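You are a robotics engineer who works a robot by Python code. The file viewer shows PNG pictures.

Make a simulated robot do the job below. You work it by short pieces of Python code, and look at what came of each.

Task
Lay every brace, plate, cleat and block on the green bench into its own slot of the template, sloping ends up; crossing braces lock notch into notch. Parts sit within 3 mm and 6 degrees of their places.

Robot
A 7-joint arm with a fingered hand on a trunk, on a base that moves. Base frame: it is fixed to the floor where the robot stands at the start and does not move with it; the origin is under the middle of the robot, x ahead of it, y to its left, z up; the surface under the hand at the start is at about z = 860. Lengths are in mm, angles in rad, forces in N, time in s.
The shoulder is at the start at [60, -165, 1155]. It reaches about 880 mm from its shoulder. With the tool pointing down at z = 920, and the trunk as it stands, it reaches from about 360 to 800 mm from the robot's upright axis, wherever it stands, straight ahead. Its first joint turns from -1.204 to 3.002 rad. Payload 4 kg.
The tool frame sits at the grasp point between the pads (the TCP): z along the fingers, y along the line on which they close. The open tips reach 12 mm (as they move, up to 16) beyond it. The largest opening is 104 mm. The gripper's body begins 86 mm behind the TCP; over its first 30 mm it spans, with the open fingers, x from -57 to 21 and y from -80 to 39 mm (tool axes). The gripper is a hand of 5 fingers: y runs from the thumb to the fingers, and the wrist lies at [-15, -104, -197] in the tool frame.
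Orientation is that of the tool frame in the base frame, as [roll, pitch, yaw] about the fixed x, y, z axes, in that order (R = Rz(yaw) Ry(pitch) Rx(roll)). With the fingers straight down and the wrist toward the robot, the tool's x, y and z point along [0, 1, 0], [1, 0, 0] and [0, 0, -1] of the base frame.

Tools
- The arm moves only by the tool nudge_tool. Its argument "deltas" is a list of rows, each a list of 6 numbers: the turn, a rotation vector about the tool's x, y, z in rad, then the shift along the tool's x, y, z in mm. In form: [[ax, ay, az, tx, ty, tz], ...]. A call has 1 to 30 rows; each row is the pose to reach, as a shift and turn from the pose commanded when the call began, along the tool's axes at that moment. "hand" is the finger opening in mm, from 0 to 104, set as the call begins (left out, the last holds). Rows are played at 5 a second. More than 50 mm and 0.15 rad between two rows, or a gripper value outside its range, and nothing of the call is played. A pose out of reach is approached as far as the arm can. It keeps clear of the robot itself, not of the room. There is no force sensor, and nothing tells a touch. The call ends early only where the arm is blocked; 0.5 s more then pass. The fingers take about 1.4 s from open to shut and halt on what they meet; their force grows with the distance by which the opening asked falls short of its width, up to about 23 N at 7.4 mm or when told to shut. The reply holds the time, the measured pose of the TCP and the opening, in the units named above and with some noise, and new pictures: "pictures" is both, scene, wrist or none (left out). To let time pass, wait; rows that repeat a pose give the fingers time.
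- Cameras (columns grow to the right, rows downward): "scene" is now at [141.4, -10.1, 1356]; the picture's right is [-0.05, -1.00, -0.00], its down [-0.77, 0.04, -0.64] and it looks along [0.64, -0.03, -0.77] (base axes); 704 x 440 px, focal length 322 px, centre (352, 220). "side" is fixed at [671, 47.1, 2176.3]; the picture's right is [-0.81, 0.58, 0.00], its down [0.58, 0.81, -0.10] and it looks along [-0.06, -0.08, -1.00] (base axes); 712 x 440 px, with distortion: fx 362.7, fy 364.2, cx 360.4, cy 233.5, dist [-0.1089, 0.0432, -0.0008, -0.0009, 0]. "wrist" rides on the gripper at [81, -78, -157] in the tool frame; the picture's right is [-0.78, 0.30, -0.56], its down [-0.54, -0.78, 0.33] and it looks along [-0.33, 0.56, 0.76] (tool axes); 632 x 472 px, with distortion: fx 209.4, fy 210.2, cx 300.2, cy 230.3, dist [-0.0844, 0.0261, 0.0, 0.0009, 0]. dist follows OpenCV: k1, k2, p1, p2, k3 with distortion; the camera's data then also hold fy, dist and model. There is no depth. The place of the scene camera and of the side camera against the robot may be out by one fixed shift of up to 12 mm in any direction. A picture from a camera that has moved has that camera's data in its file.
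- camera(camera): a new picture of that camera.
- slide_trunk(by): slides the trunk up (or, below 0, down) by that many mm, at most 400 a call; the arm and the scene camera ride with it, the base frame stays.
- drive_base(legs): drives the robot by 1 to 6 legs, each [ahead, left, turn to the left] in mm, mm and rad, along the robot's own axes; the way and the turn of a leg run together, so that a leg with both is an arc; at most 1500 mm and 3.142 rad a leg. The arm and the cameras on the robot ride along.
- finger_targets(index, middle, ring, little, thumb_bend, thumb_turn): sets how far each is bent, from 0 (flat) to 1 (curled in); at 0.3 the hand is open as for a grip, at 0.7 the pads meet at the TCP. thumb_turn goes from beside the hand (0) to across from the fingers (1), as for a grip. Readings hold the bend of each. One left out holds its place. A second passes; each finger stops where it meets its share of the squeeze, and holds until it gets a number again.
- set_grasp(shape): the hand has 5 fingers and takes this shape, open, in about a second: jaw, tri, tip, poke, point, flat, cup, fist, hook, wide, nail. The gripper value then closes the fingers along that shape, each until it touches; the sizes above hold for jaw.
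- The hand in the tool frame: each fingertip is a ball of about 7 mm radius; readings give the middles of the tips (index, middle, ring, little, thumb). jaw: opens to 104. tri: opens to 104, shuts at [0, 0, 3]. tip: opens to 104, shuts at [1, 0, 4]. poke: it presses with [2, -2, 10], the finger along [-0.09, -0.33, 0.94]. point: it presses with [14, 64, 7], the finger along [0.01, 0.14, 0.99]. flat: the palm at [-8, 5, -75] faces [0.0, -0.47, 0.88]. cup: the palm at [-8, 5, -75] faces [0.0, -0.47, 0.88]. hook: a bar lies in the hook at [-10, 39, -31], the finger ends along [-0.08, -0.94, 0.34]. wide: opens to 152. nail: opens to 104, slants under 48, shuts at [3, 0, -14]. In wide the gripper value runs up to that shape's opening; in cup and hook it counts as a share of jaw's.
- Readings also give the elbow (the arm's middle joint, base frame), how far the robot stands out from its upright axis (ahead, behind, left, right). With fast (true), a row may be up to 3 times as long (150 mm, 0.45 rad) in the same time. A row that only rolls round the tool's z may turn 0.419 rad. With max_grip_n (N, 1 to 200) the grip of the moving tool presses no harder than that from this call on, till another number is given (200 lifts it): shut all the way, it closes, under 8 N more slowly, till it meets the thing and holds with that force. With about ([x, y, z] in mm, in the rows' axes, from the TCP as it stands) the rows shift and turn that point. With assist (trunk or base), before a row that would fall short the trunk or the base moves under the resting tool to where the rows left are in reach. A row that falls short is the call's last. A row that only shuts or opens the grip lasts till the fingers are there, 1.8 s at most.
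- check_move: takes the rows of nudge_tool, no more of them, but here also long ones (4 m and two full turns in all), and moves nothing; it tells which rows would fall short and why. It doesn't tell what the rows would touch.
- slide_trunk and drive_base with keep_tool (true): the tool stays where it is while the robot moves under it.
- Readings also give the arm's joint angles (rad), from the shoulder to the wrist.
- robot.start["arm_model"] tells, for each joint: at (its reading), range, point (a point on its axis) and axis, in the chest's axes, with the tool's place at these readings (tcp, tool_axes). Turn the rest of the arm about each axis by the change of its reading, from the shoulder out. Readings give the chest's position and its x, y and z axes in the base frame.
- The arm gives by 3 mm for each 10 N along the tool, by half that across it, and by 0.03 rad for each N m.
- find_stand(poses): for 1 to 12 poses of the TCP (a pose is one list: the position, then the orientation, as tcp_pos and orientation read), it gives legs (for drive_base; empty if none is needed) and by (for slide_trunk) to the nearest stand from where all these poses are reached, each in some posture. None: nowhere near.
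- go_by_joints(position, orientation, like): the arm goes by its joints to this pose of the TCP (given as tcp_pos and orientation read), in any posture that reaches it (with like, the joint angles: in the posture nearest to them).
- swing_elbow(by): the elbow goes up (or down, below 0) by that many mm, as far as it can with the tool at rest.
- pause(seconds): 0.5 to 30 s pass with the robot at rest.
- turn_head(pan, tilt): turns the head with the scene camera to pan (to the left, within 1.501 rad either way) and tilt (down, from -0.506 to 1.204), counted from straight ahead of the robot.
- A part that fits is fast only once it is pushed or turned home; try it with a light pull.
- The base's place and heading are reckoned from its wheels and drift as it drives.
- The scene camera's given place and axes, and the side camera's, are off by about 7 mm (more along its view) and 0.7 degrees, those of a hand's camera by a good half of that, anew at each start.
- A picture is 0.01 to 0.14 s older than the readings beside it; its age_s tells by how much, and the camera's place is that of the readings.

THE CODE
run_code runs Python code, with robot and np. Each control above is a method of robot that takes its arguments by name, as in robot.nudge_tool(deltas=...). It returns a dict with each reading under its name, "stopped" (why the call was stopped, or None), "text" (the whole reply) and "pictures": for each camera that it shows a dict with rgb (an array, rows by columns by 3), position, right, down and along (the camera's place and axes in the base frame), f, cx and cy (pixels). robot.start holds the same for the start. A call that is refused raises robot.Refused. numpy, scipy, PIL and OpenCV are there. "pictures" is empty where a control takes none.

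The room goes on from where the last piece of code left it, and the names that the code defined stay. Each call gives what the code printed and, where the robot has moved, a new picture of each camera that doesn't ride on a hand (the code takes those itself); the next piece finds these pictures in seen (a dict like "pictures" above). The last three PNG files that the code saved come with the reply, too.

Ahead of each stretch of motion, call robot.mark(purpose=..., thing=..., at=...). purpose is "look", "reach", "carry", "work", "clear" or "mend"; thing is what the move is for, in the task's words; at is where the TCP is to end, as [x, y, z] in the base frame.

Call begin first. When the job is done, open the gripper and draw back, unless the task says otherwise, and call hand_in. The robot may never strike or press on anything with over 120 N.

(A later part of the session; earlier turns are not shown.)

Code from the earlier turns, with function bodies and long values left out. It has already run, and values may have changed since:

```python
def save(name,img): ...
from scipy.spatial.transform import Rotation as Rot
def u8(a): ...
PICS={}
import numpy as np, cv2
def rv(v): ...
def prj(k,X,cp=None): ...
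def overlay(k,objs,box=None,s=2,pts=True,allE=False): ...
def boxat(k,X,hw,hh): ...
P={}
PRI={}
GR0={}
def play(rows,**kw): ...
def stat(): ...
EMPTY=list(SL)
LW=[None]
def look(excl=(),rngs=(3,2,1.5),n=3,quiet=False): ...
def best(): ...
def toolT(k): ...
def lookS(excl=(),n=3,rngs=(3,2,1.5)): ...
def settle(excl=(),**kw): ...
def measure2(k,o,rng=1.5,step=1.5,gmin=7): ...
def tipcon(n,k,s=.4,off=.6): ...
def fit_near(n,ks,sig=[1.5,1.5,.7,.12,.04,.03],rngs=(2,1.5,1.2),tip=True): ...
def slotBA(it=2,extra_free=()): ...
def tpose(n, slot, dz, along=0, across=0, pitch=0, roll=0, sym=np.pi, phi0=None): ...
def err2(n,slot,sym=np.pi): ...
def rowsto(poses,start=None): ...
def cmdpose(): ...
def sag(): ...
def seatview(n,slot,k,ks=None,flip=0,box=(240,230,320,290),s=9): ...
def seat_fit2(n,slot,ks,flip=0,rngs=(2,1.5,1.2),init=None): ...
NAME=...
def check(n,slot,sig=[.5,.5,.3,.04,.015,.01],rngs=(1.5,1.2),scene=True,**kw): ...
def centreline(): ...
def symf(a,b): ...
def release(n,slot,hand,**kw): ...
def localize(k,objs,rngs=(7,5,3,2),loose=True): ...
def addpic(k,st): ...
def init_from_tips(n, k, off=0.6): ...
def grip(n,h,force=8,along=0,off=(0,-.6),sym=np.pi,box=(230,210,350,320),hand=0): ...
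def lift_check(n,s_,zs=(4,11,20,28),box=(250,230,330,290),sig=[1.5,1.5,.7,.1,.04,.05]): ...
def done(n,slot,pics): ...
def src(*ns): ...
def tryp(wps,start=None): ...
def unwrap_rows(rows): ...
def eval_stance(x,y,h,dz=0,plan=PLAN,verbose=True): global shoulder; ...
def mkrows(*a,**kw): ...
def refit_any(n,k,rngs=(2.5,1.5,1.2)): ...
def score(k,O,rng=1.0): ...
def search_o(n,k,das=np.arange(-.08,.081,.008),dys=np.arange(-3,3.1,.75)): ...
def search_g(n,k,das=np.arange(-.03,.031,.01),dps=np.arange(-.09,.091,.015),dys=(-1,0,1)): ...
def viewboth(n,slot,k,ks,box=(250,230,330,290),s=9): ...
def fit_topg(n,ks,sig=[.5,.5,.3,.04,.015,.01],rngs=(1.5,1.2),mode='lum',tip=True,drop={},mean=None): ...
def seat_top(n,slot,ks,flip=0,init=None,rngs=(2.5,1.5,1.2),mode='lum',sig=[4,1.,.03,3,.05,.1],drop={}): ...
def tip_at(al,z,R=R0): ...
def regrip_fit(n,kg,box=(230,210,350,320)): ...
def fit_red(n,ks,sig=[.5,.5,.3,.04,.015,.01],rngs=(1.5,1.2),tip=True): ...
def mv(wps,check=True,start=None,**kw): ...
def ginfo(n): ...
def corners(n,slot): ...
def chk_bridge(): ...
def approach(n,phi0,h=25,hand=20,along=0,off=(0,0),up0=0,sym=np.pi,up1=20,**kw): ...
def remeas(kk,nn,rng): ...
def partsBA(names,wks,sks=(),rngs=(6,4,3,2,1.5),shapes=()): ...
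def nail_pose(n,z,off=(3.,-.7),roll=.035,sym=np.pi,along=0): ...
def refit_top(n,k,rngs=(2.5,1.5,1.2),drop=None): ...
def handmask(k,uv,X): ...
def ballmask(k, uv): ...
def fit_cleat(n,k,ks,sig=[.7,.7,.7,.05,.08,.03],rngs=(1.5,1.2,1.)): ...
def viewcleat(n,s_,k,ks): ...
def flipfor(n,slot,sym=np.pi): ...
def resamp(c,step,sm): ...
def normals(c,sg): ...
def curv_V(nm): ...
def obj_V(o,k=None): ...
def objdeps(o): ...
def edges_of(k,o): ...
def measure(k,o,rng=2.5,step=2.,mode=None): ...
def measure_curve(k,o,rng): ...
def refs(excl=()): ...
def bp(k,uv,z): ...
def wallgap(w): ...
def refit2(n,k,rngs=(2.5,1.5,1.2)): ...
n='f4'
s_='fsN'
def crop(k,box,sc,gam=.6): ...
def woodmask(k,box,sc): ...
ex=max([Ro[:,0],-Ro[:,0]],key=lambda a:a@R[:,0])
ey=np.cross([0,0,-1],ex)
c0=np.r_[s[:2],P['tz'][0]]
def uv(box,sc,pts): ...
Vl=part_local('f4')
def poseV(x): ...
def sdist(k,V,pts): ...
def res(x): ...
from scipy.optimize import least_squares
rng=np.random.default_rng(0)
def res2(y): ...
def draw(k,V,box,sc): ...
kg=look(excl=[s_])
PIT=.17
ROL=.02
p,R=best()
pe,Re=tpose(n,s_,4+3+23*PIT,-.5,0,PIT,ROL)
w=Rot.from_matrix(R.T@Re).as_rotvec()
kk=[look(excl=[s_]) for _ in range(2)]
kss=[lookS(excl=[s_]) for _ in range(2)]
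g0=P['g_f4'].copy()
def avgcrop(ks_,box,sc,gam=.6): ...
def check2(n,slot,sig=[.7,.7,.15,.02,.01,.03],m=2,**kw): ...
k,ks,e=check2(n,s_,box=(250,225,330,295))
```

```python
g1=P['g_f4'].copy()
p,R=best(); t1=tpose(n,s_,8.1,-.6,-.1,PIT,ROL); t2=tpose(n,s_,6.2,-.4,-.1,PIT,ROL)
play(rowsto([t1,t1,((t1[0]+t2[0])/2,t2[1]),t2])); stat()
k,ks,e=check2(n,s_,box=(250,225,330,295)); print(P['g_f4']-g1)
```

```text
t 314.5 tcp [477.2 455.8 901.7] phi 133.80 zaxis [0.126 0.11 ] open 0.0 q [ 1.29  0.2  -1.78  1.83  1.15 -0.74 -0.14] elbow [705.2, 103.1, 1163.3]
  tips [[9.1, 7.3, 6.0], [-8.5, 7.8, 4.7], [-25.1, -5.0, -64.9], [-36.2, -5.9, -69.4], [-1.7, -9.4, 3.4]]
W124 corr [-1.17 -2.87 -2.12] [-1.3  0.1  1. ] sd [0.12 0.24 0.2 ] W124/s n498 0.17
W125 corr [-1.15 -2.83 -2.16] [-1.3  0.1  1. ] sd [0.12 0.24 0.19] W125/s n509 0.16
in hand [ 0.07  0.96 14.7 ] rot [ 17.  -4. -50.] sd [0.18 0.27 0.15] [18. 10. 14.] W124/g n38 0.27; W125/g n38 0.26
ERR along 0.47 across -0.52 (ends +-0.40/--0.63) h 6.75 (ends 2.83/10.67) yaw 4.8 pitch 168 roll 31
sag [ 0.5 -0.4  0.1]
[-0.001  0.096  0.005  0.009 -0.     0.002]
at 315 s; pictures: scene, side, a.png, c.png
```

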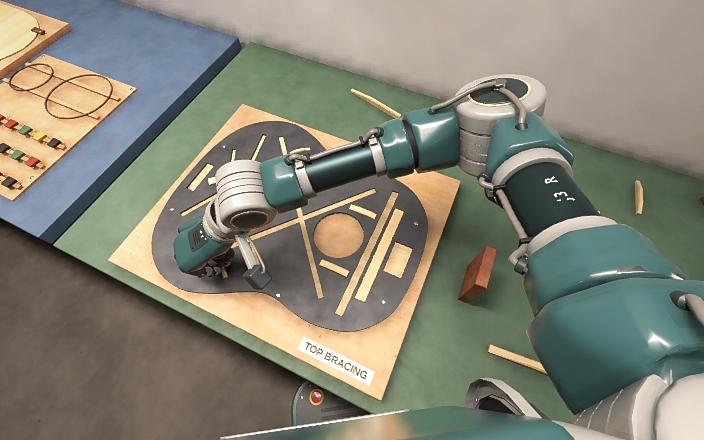

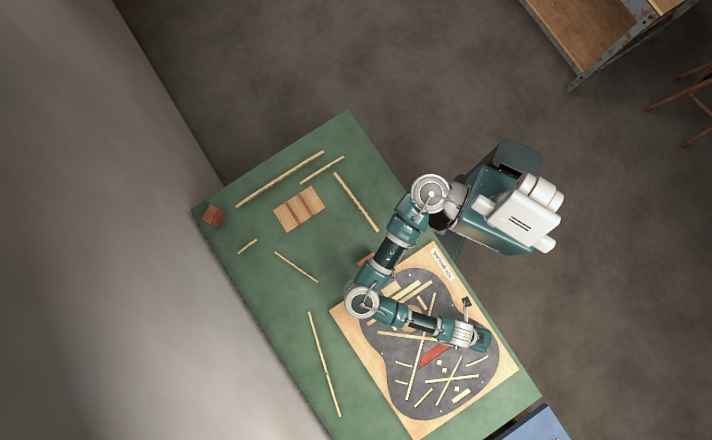

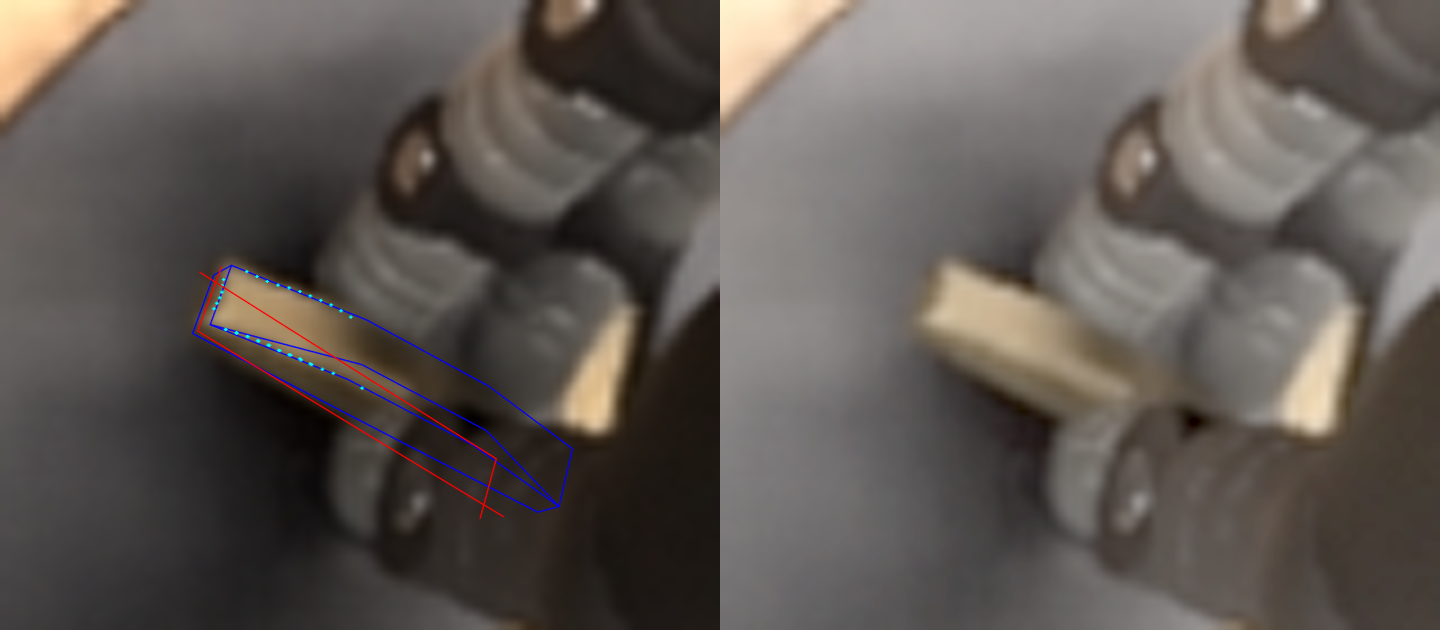

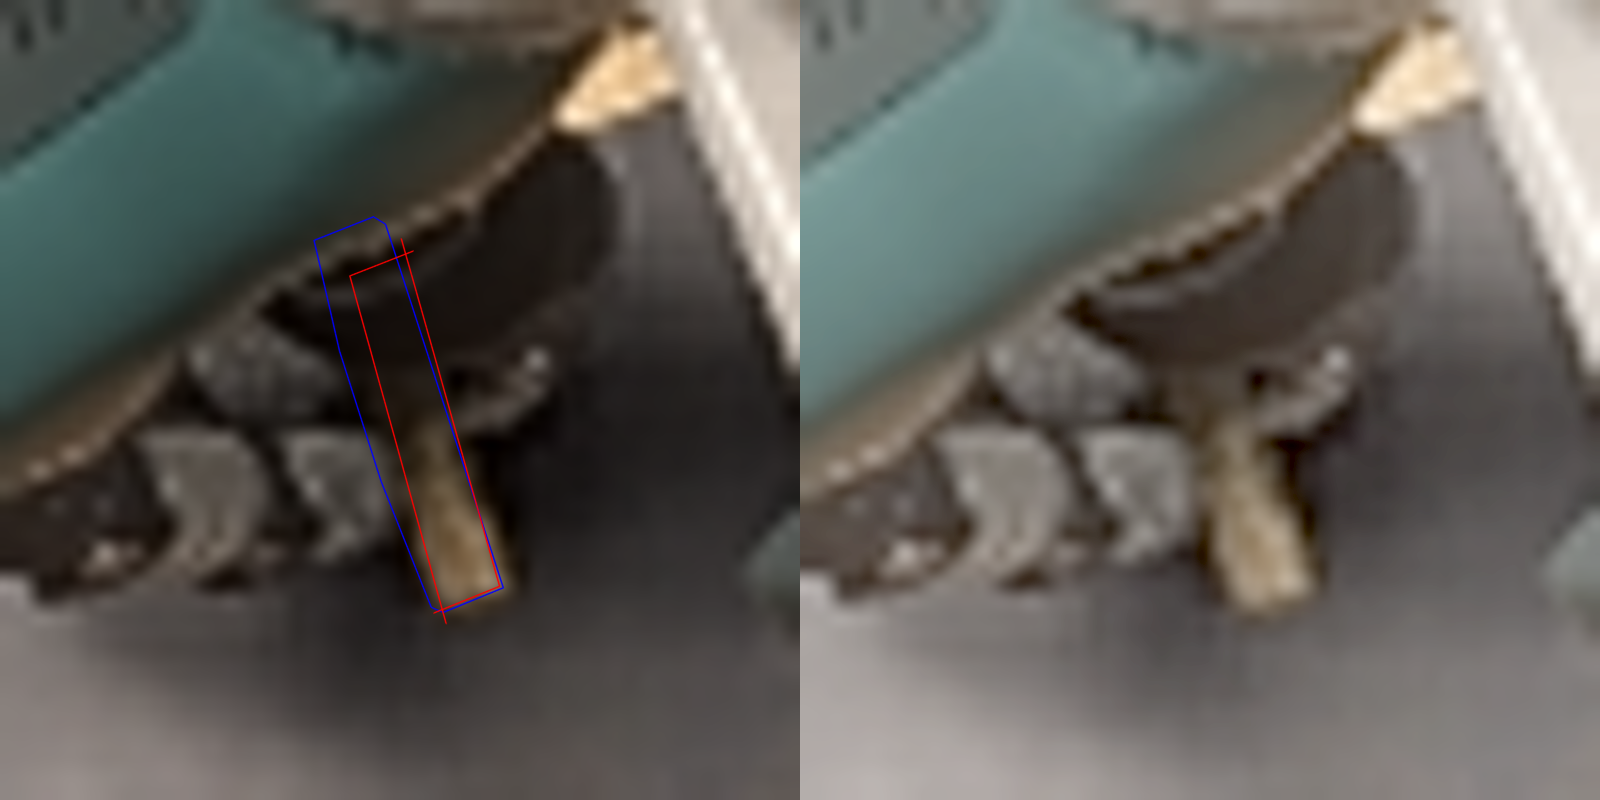

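```python
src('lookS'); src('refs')
bx=boxat(ks,[*P['s_'+s_][:2],885],60,45)
objs=[('s',q) for q in EMPTY]+[O for O in refs() if O[0]!='s']
print(objs)
try:
    save('a.png',overlay(ks,objs+[('p','f2@s'),('g',n)],bx,11))
except Exception as ex_: print(ex_)
save('b.png',np.vstack([avgcrop(['W122','W123'],(264,248,304,278),24),avgcrop(['W124','W125'],(264,248,304,278),24)]))
```

```text
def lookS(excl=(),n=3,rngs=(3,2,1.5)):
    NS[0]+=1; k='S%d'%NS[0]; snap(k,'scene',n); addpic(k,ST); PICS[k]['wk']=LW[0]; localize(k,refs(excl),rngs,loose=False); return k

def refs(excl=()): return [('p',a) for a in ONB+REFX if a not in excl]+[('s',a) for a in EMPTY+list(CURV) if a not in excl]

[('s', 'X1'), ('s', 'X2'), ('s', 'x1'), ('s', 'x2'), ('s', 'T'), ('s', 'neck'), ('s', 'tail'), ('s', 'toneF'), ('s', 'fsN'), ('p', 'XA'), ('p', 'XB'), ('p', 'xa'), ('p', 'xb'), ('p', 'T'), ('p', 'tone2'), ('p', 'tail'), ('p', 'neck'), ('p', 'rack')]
at 315 s; pictures: a.png, b.png
```

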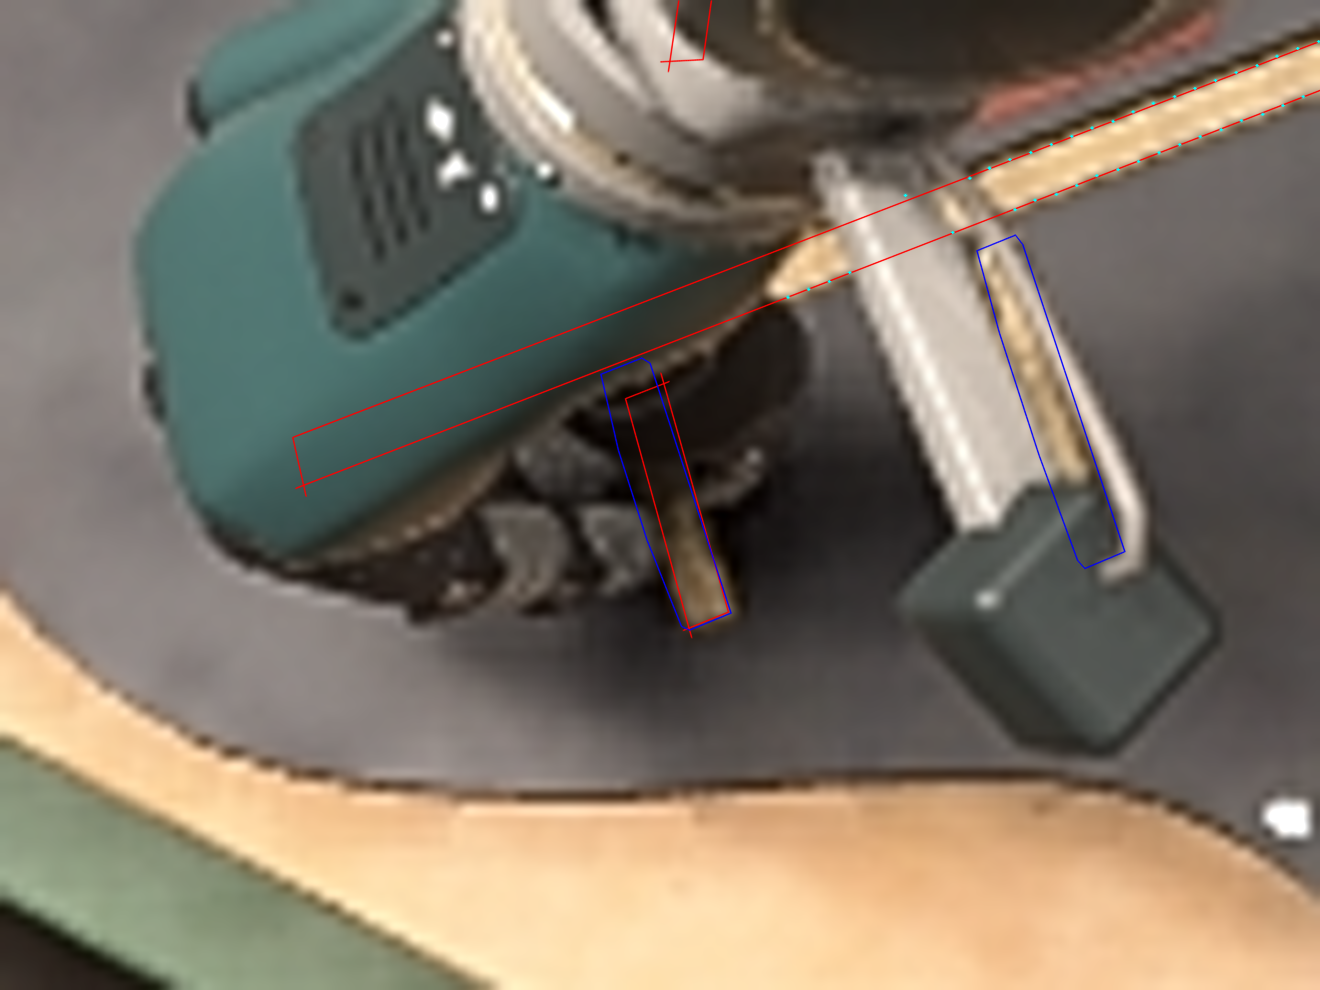

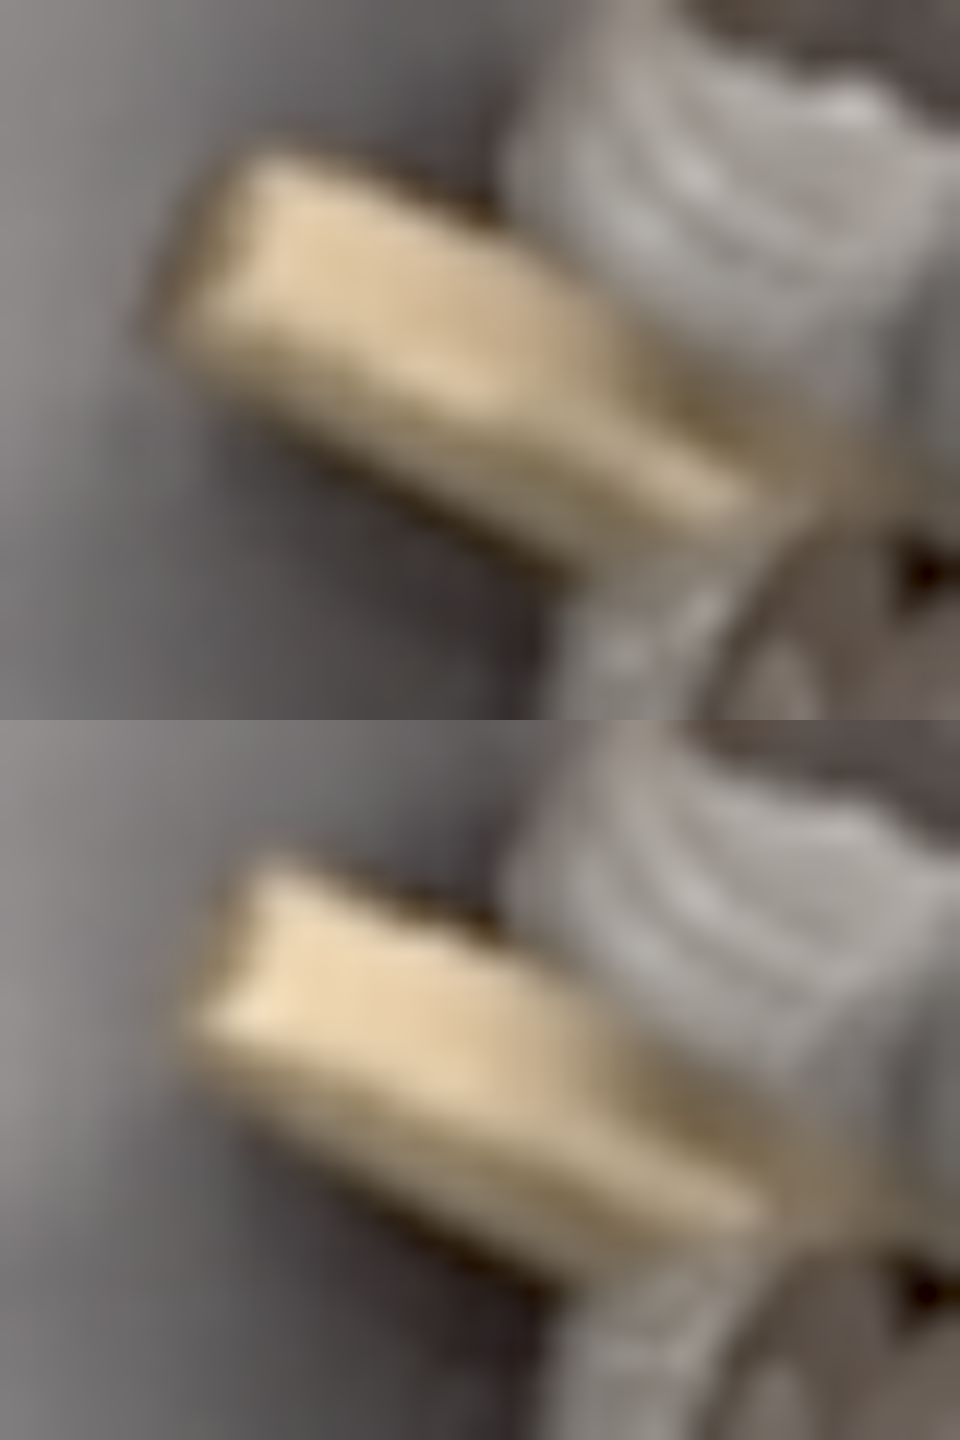

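```python
g1=P['g_f4'].copy()
t1=tpose(n,s_,5.8,.0,-.2,PIT,ROL); t2=tpose(n,s_,5.7,-.2,1.1,PIT,ROL)
play(rowsto([t1,t2])); stat()
k,ks,e=check2(n,s_,box=(250,225,330,295)); print(P['g_f4']-g1)
save('b.png',np.vstack([avgcrop(['W124','W125'],(264,248,304,278),24),avgcrop([k,LW[0]],(264,248,304,278),24)]))
```

```text
t 315.8 tcp [476.2 457.6 900.7] phi 134.24 zaxis [0.121 0.118] open 0.4 q [ 1.29  0.2  -1.78  1.82  1.16 -0.73 -0.16] elbow [704.0, 106.8, 1159.6]
  tips [[9.1, 7.3, 6.0], [-8.5, 7.8, 4.7], [-25.1, -5.0, -64.9], [-36.2, -5.9, -69.4], [-0.6, -10.3, 2.1]]
W126 corr [-1.88 -3.77 -1.66] [-1.3  0.7  0.6] sd [0.12 0.24 0.19] W126/s n511 0.18
W127 corr [-1.88 -3.79 -1.64] [-1.3  0.7  0.6] sd [0.12 0.24 0.19] W127/s n511 0.18
in hand [-0.23  0.55 14.71] rot [ 22.  -1. -21.] sd [0.19 0.19 0.15] [18. 10. 10.] W126/g n43 0.32; W127/g n42 0.36
ERR along -1.04 across 0.70 (ends +1.32/-0.08) h 5.77 (ends 1.85/9.69) yaw 26.7 pitch 168 roll 22
sag [ 0.  -0.   0.1]
[-0.296 -0.408  0.01   0.006  0.003  0.029]
at 316 s; pictures: scene, side, a.png, c.png, b.png
```

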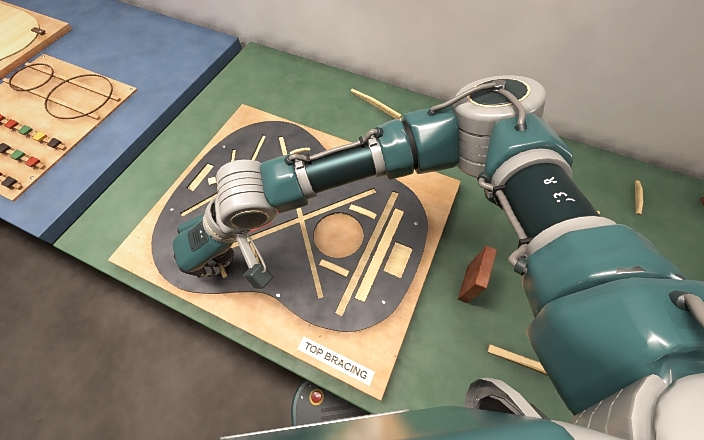

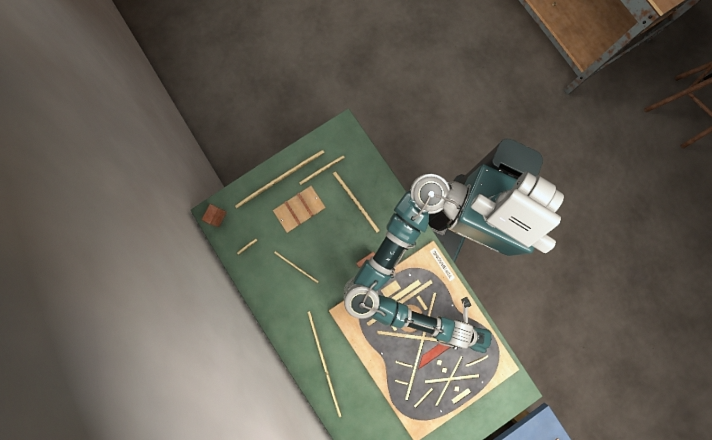

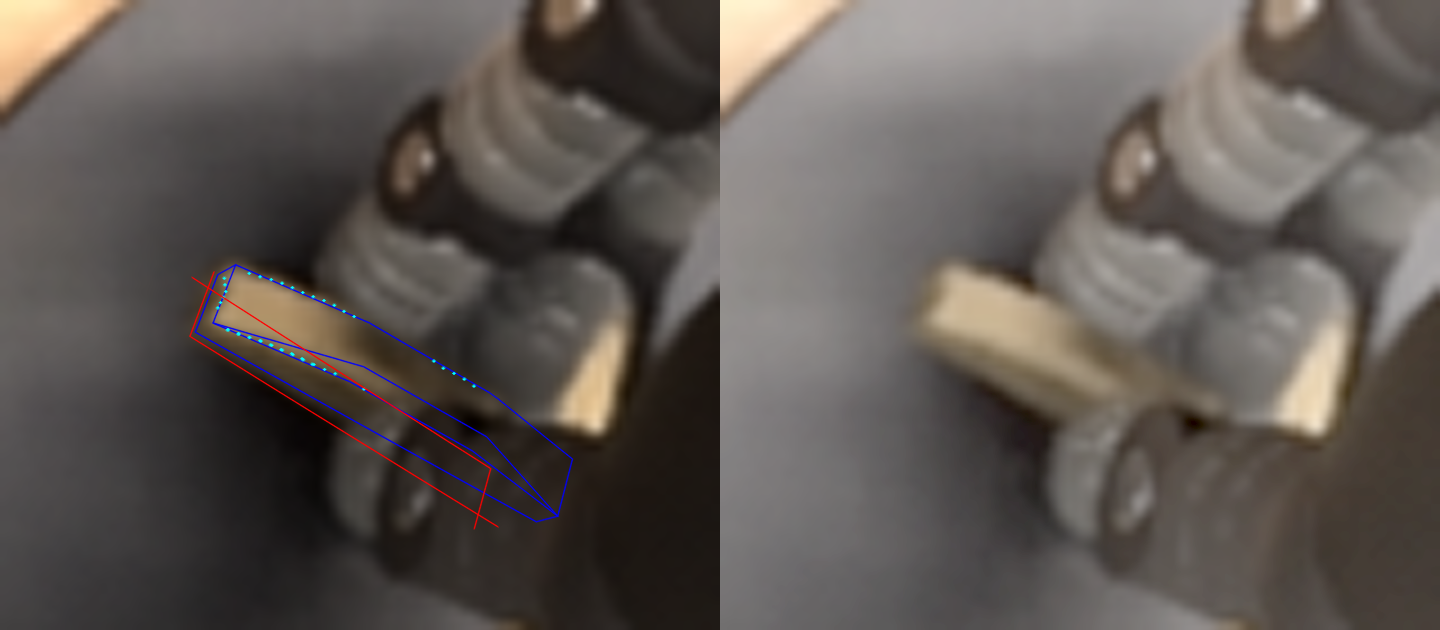

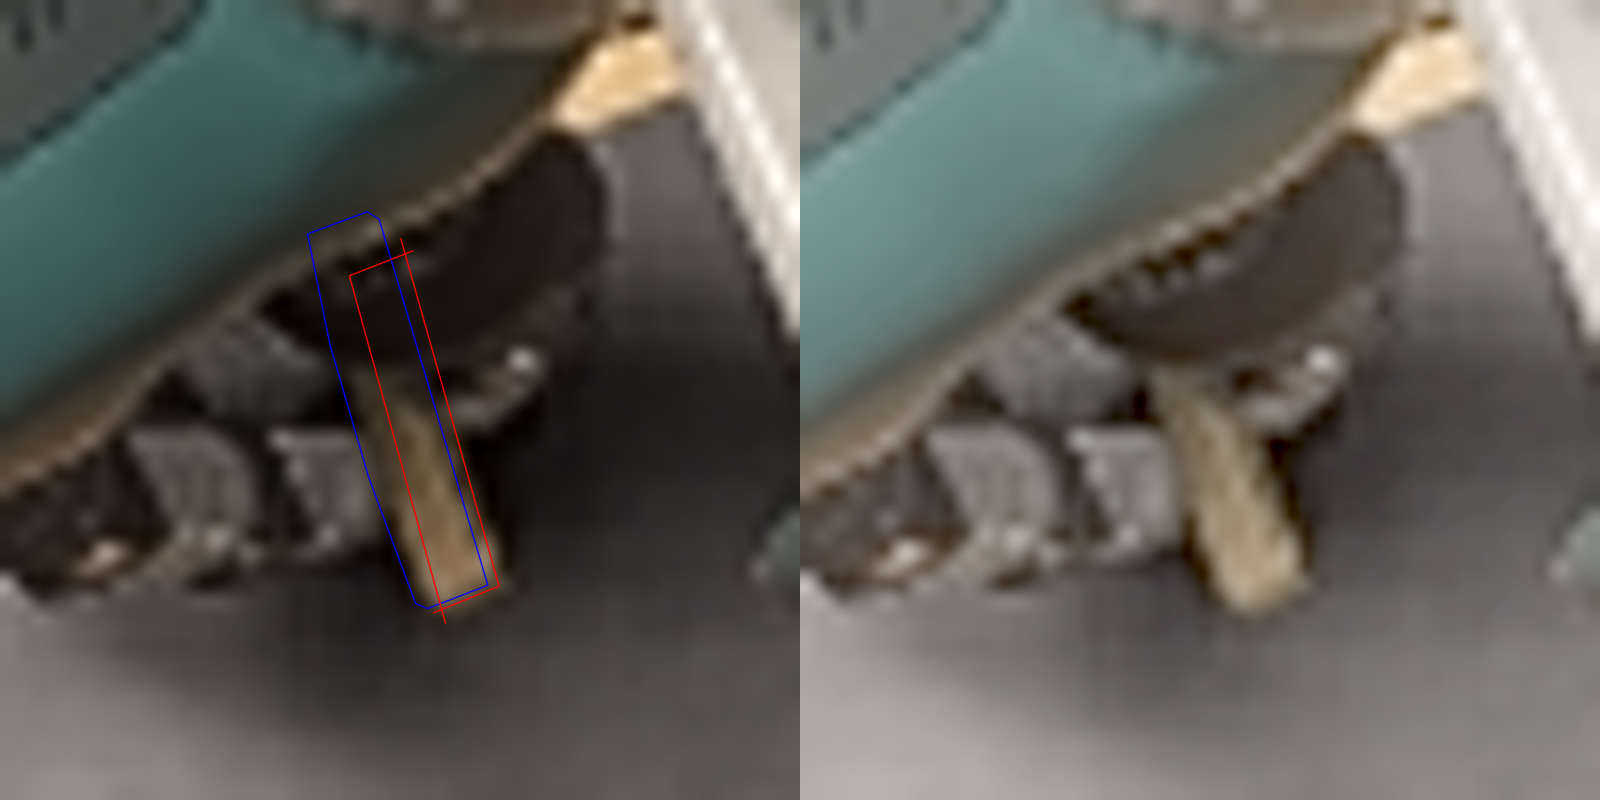

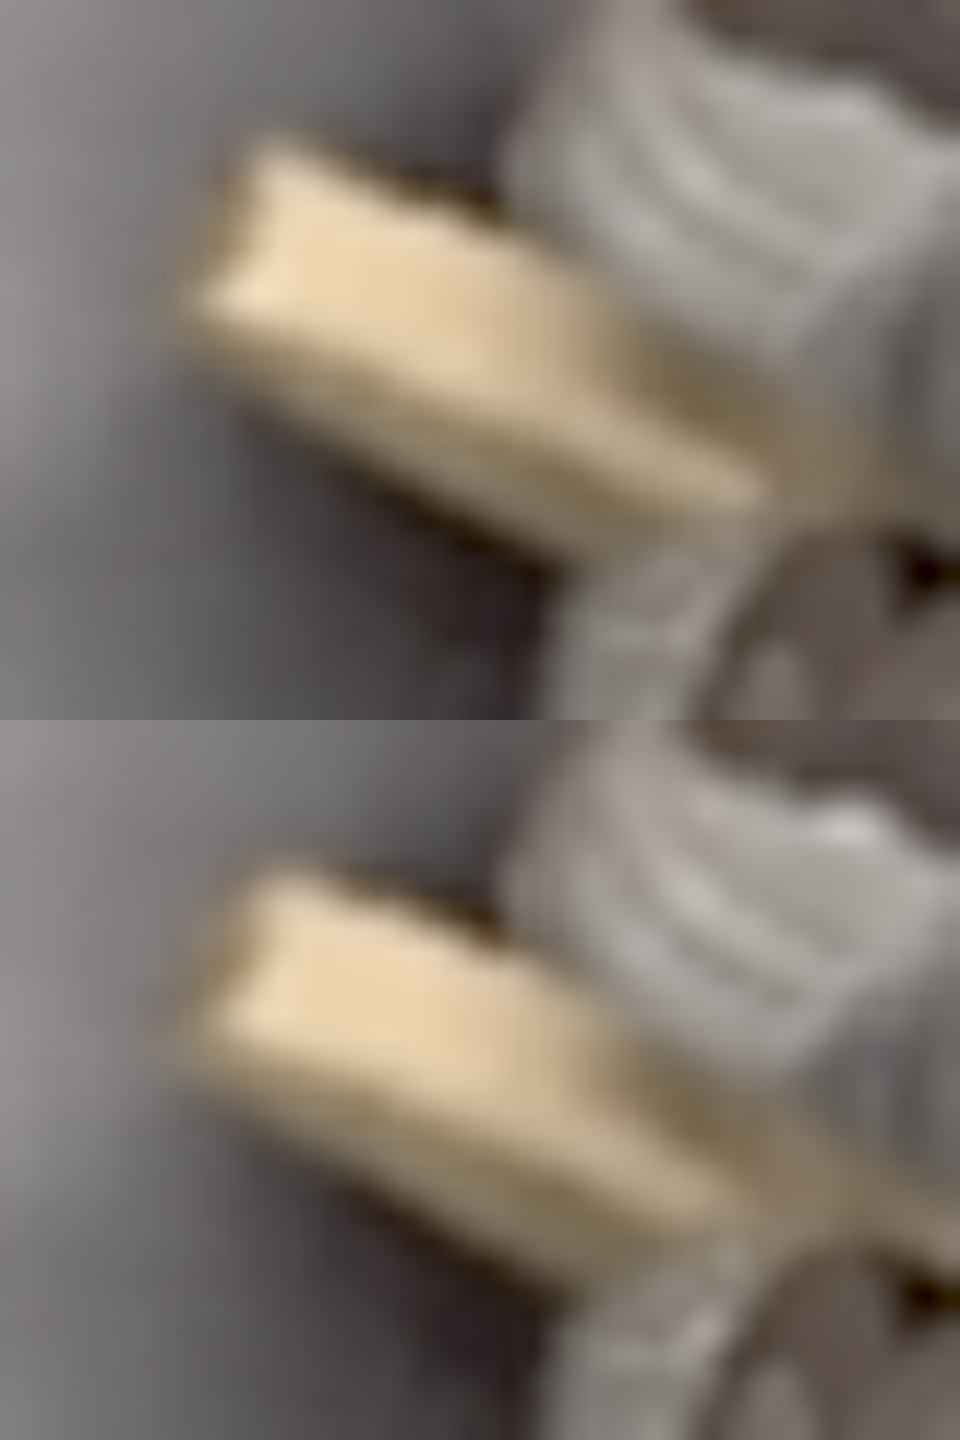

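```python
P['g_f4'][:]=g1; e=err2(n,s_)
def endpose(n,slot,hend,al_end,ac_end,pitch,roll=0,yaw=0):
    # pose by the low (+x) bottom edge: its height, and its offset from its seated place
    L=P['s_'+slot][3]/2-.3
    return tpose(n,slot,hend+L*np.sin(pitch),al_end+L*(1-np.cos(pitch)),ac_end,pitch,roll)
PIT=.27
t2=endpose(n,s_,0.0,-1.7,1.5,PIT,ROL); p,R=best(); print(t2[0]-p)
play(rowsto([((p+t2[0])/2,R@rv(.5*Rot.from_matrix(R.T@t2[1]).as_rotvec())),t2])); stat()
k,ks,e=check2(n,s_,sig=[.7,.7,.15,.02,.01,.03],box=(250,225,330,295)); print(P['g_f4']-g1)
save('b.png',np.vstack([avgcrop(['W126','W127'],(264,248,304,278),24),avgcrop([k,LW[0]],(264,248,304,278),24)]))
```

```text
ERR along -0.76 across 1.12 (ends +1.06/-1.18) h 5.73 (ends 1.75/9.71) yaw -2.4 pitch 171 roll 22
[-1.154 -0.715  0.093]
t 317.2 tcp [475.  456.8 901.6] phi 134.40 zaxis [0.177 0.198] open 0.7 q [ 1.26  0.22 -1.78  1.89  0.96 -0.73 -0.07] elbow [701.9, 98.9, 1152.7]
  tips [[9.1, 7.3, 6.0], [-8.5, 7.8, 4.7], [-25.1, -5.0, -64.9], [-36.2, -5.9, -69.4], [-0.6, -10.3, 2.1]]
W128 corr [-1.49 -3.08 -0.76] [-0.8  1.2  1. ] sd [0.14 0.27 0.2 ] W128/s n496 0.18
W129 corr [-1.48 -2.9  -0.87] [-0.9  0.9  0.6] sd [0.16 0.3  0.24] W129/s n491 0.19
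in hand [-0.55  0.58 14.71] rot [ 22.  -0. -16.] sd [0.2  0.2  0.15] [18. 10. 10.] W128/g n36 0.38; W129/g n39 0.33
ERR along -1.46 across 1.54 (ends +2.34/-0.75) h 6.34 (ends 0.23/12.45) yaw 34.1 pitch 262 roll 6
sag [-0.1 -0.1  1.3]
[-0.62  -0.379  0.005  0.005  0.004  0.034]
at 318 s; pictures: scene, side, a.png, c.png, b.png
```

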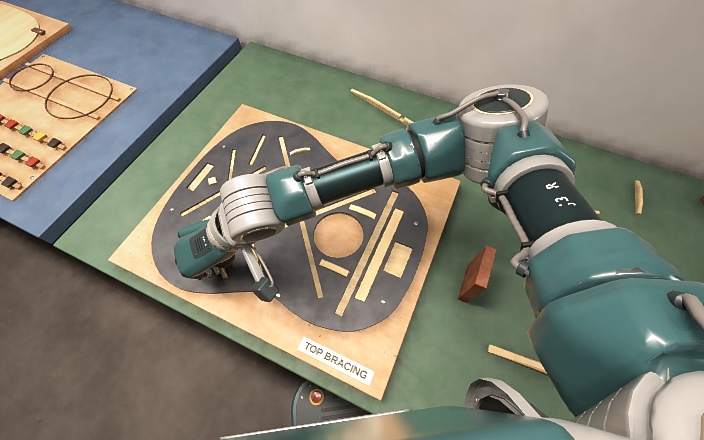

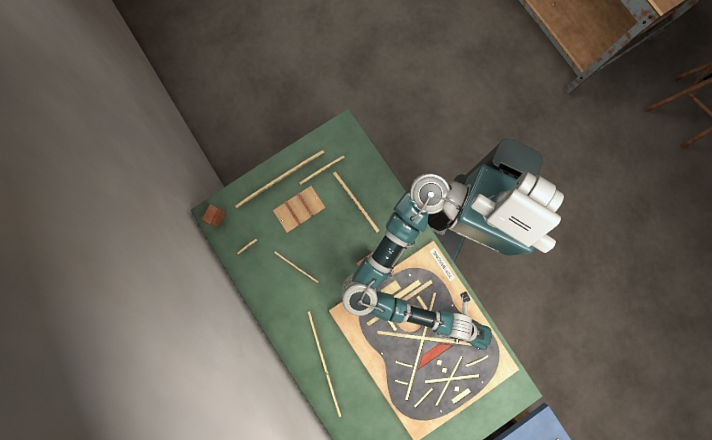

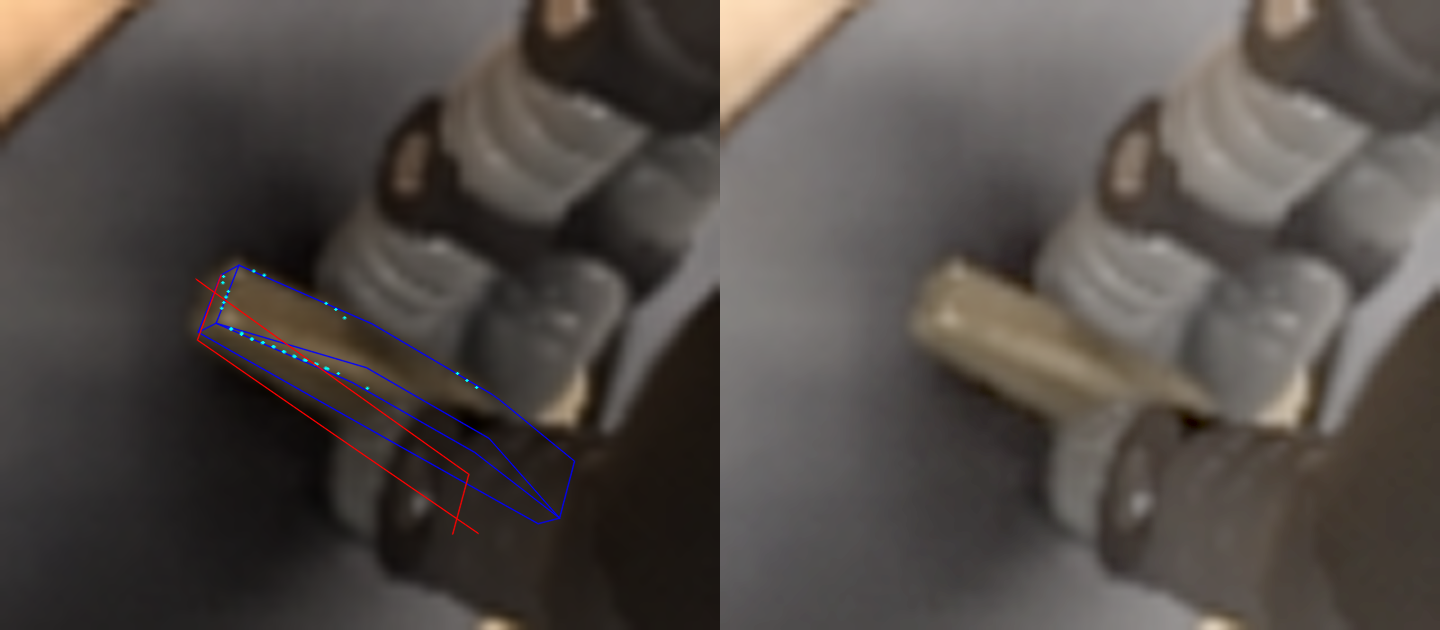

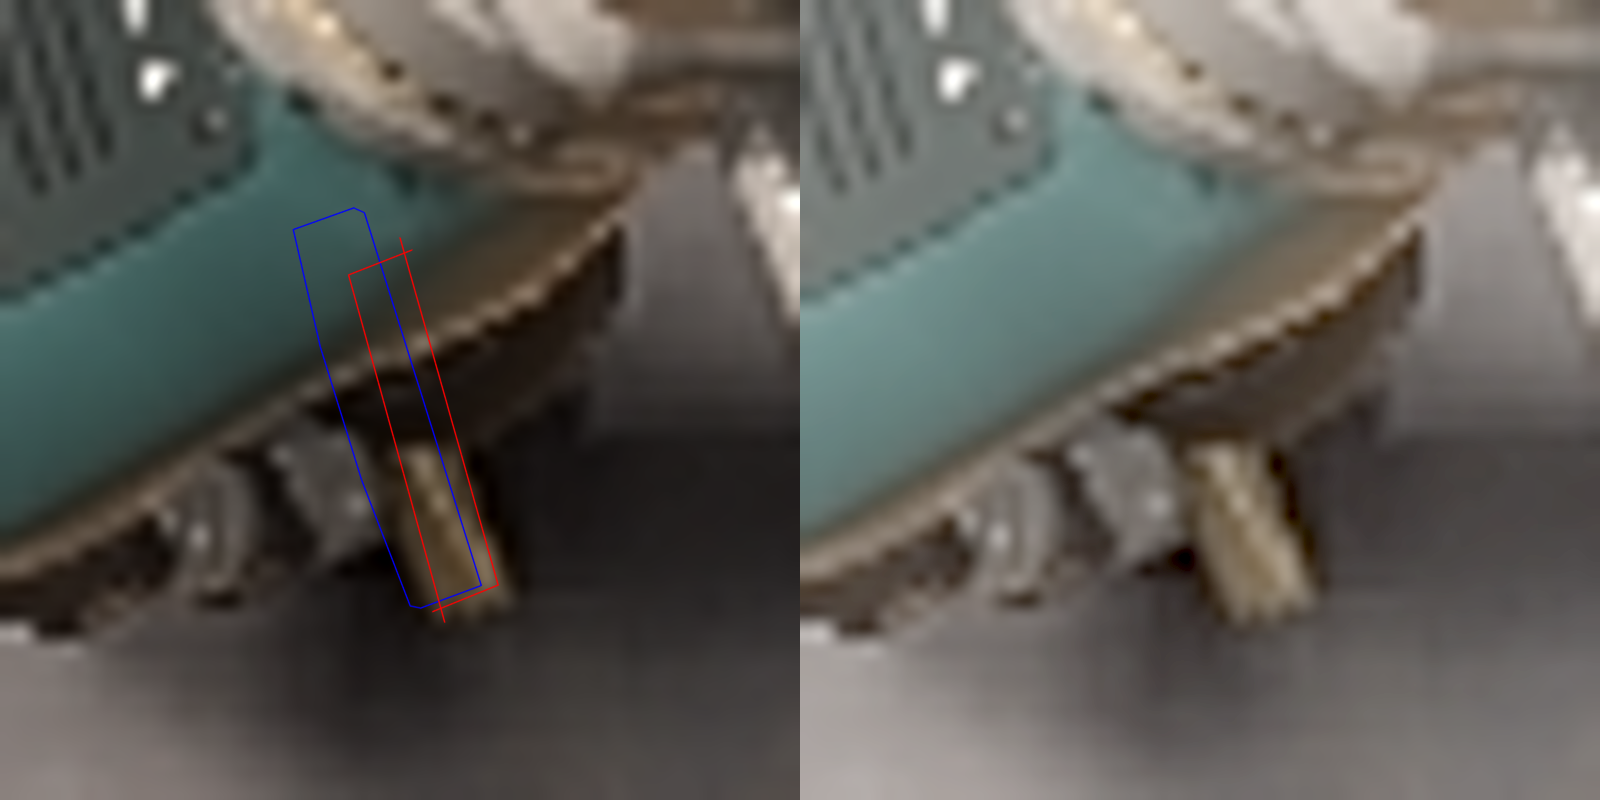

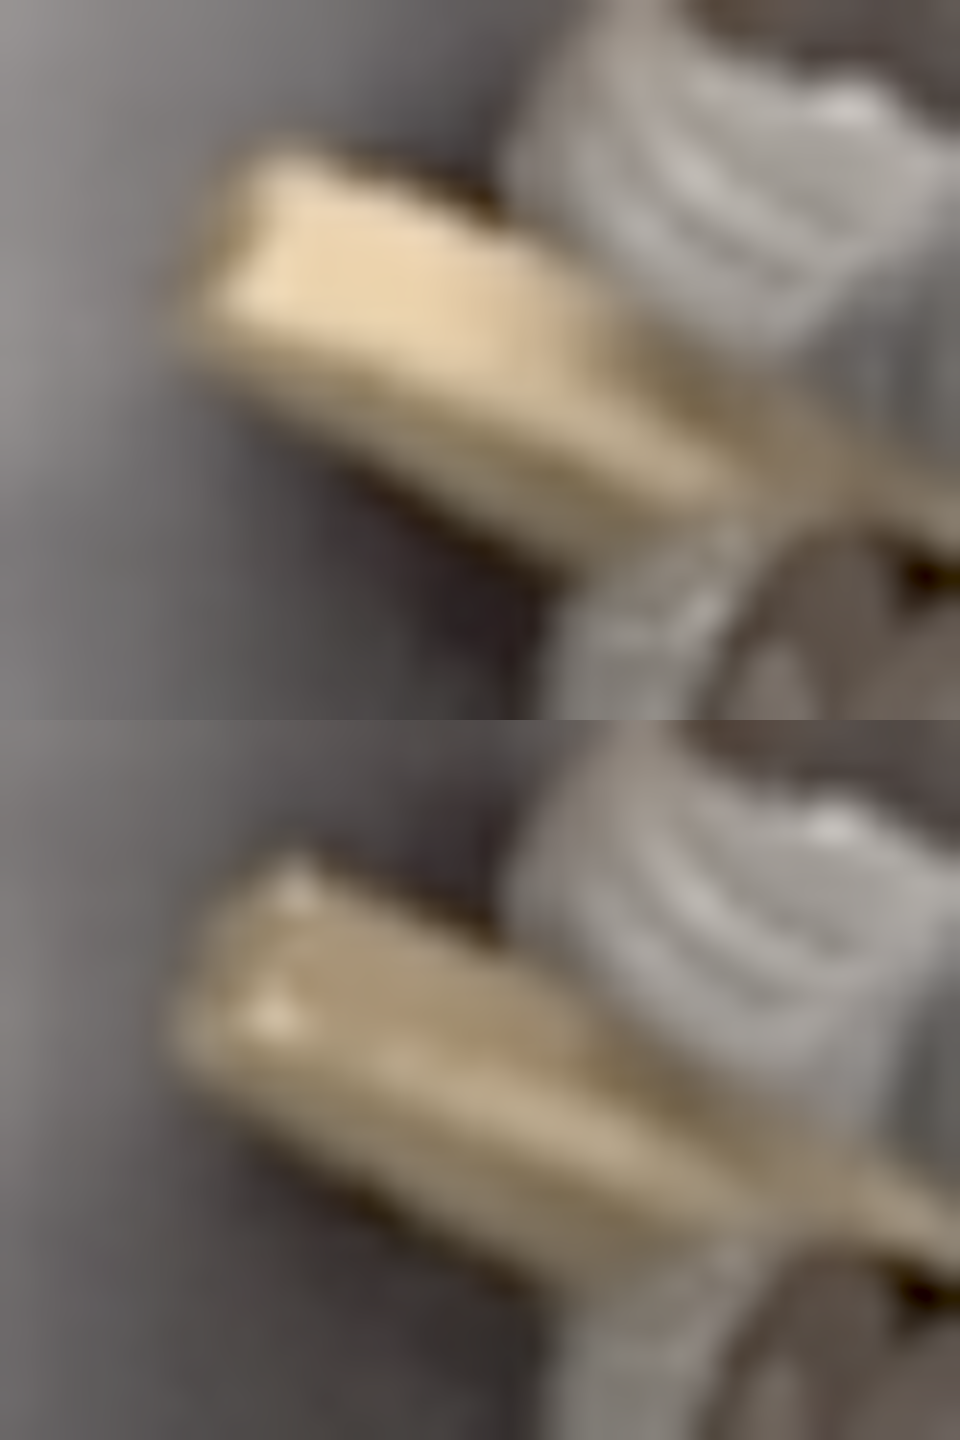

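```python
SK=[q for q in PICS if q.startswith('S') and q[1:].isdigit() and int(q[1:])>=83]; print(SK,[PICS[q].get('wk') for q in SK])
bx=(216,258,240,288)
ims=[]
for q in SK:
    a=PICS[q]['rgb'][bx[1]:bx[3],bx[0]:bx[2]].astype(float); a=cv2.resize(a,None,fx=12,fy=12,interpolation=cv2.INTER_CUBIC)
    y=u8(np.clip(((a[...,0]+a[...,1])/2-a[...,2])*7,0,255)); y=np.dstack([y]*3); l=u8(255*np.clip(a/130,0,1)**.8)
    s=P['s_'+s_]; cs=np.array([c0+ex*i*s[3]/2+ey*j*s[4]/2+[0,0,4] for i,j in((1,1),(1,-1),(-1,-1),(-1,1))]); u=(np.array(prj(q,cs)).reshape(-1,2)-[bx[0]-.5,bx[1]-.5])*12
    for im in (y,l): cv2.polylines(im,[np.int32(u*16)],True,(255,0,0),1,cv2.LINE_AA,4)
    ims.append(np.vstack([l,y]))
idx=[0,3,4,5,6]
save('a.png',np.hstack([ims[i] for i in idx]))
# an earlier picture with the empty slot in view
for q in [q for q in PICS if q.startswith('S') and q[1:].isdigit() and 70<=int(q[1:])<=76]:
    print(q,PICS[q]['rgb'][270:280,226:232].mean(),end='; ')
```

```text
['S83', 'S84', 'S85', 'S86', 'S87', 'S88', 'S89'] ['W119', 'W121', 'W121', 'W123', 'W125', 'W127', 'W129']
S70 148.75185; S71 149.18703; S72 149.19814; S73 148.39816; S74 147.58705; S75 144.02037; S76 143.86389;
at 318 s; pictures: a.png
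```

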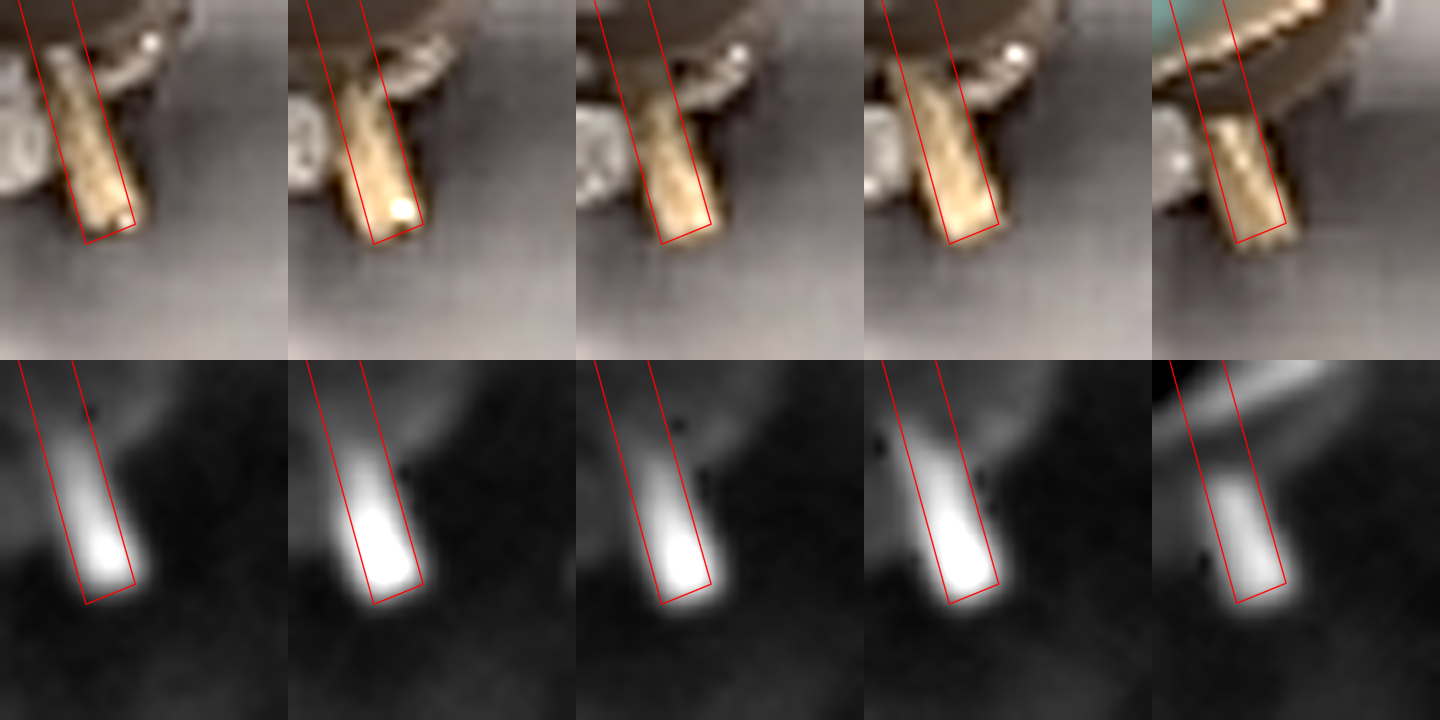

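```python
SP={'S83':[(143,212),(128,178),(130,226),(100,232),(80,205),(66,170)],
'S86':[(134,208),(120,175),(117,228),(87,238),(64,210),(53,170)],
'S87':[(146,222),(129,180),(124,238),(99,242),(79,205),(71,170)],
'S88':[(144,218),(129,180),(121,235),(96,245),(71,215),(56,170)],
'S89':[(146,228),(128,190),(110,150),(133,240),(98,247),(75,215),(61,170)]}
Wp=uv((264,248),24,[(310,152),(400,190),(490,222),(183,300),(232,172),(230,385),(330,455),(450,520),(550,562)])
Wi=uv((264,248),24,[(260,338),(400,388),(550,447)])
def gV(g,wk):
    Rt,pt=toolT(wk); return (Vl@(rv(g[3:])@GR0['f4']).T+g[:3])@Rt.T+pt
sgn=np.sign(GR0['f4'][0,0]); print(GR0['f4'].round(2))
ia,ib=[i for i in range(16) if (GR0['f4']@Vl[i])[0]>0 and (GR0['f4']@Vl[i])[1]<-3 and Vl[i][2]>1]
def res(g):
    out=[sdist(q,gV(g,PICS[q]['wk']),uv(bx,12,SP[q]))/.6 for q in SP]
    V=gV(g,'W125'); out.append(sdist('W125',V,Wp)/.3); a,b=np.array(prj('W125',V[[ia,ib]])).reshape(-1,2); t=(b-a)/np.linalg.norm(b-a); out.append(((Wi-a)@[-t[1],t[0]])/.3)
    out.append((g-[.7,0,14.8,0,0,0])/[3,2,4,.3,.4,.2]); return np.concatenate(out)
rs=[]
for i in range(20):
    r=least_squares(res,np.array([.7,0,13,0,0,0])+rng.normal(size=6)*[1,1,2,.2,.2,.1]); rs.append((r.cost,r.x,r))
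rs.sort(key=lambda a:a[0]); 
for c,x,r in rs[::4]: print(round(c,1),x.round(2))
r=rs[0][2]; print('sd',np.sqrt(np.diag(np.linalg.inv(r.jac.T@r.jac))).round(2)); print(r.fun.round(1))
gfit=r.x.copy(); P['g_f4'][:]=gfit; e=err2(n,s_)
save('a.png',np.vstack([draw('W125',gV(gfit,'W125'),(262,245,325,285),16),draw('W129',gV(gfit,'W129'),(262,245,325,285),16)]))
```

```text
[[ 1.   -0.01 -0.  ]
 [-0.01 -1.    0.  ]
 [-0.   -0.   -1.  ]]
17.6 [ 5.06 -1.64 12.85  0.12  0.31 -0.14]
17.6 [ 5.06 -1.64 12.85  0.12  0.31 -0.14]
17.6 [ 5.06 -1.64 12.85  0.12  0.31 -0.14]
17.6 [ 5.06 -1.64 12.85  0.12  0.31 -0.14]
17.6 [ 5.06 -1.64 12.85  0.12  0.31 -0.14]
sd [1.2  0.76 1.76 0.04 0.1  0.05]
[-0.3 -1.   0.4 -0.   0.2 -0.3  0.  -0.4 -0.1  0.2  0.9  0.1 -0.7 -1.1 -0.4  0.1  0.2 -0.7  0.3  0.1 -0.2  0.1  0.8  0.1  0.5  0.  -0.3  0.4 -0.7 -0.3 -1.2  1.4  1.6  2.6  0.1 -0.6  1.   2.3  1.6
 -0.5  1.4  0.3 -0.2  1.5 -0.8 -0.5  0.4  0.8 -0.7]
ERR along 4.55 across -0.40 (ends +-2.39/-1.59) h 6.62 (ends 7.83/5.40) yaw -85.4 pitch -52 roll 120
at 318 s; pictures: a.png
```

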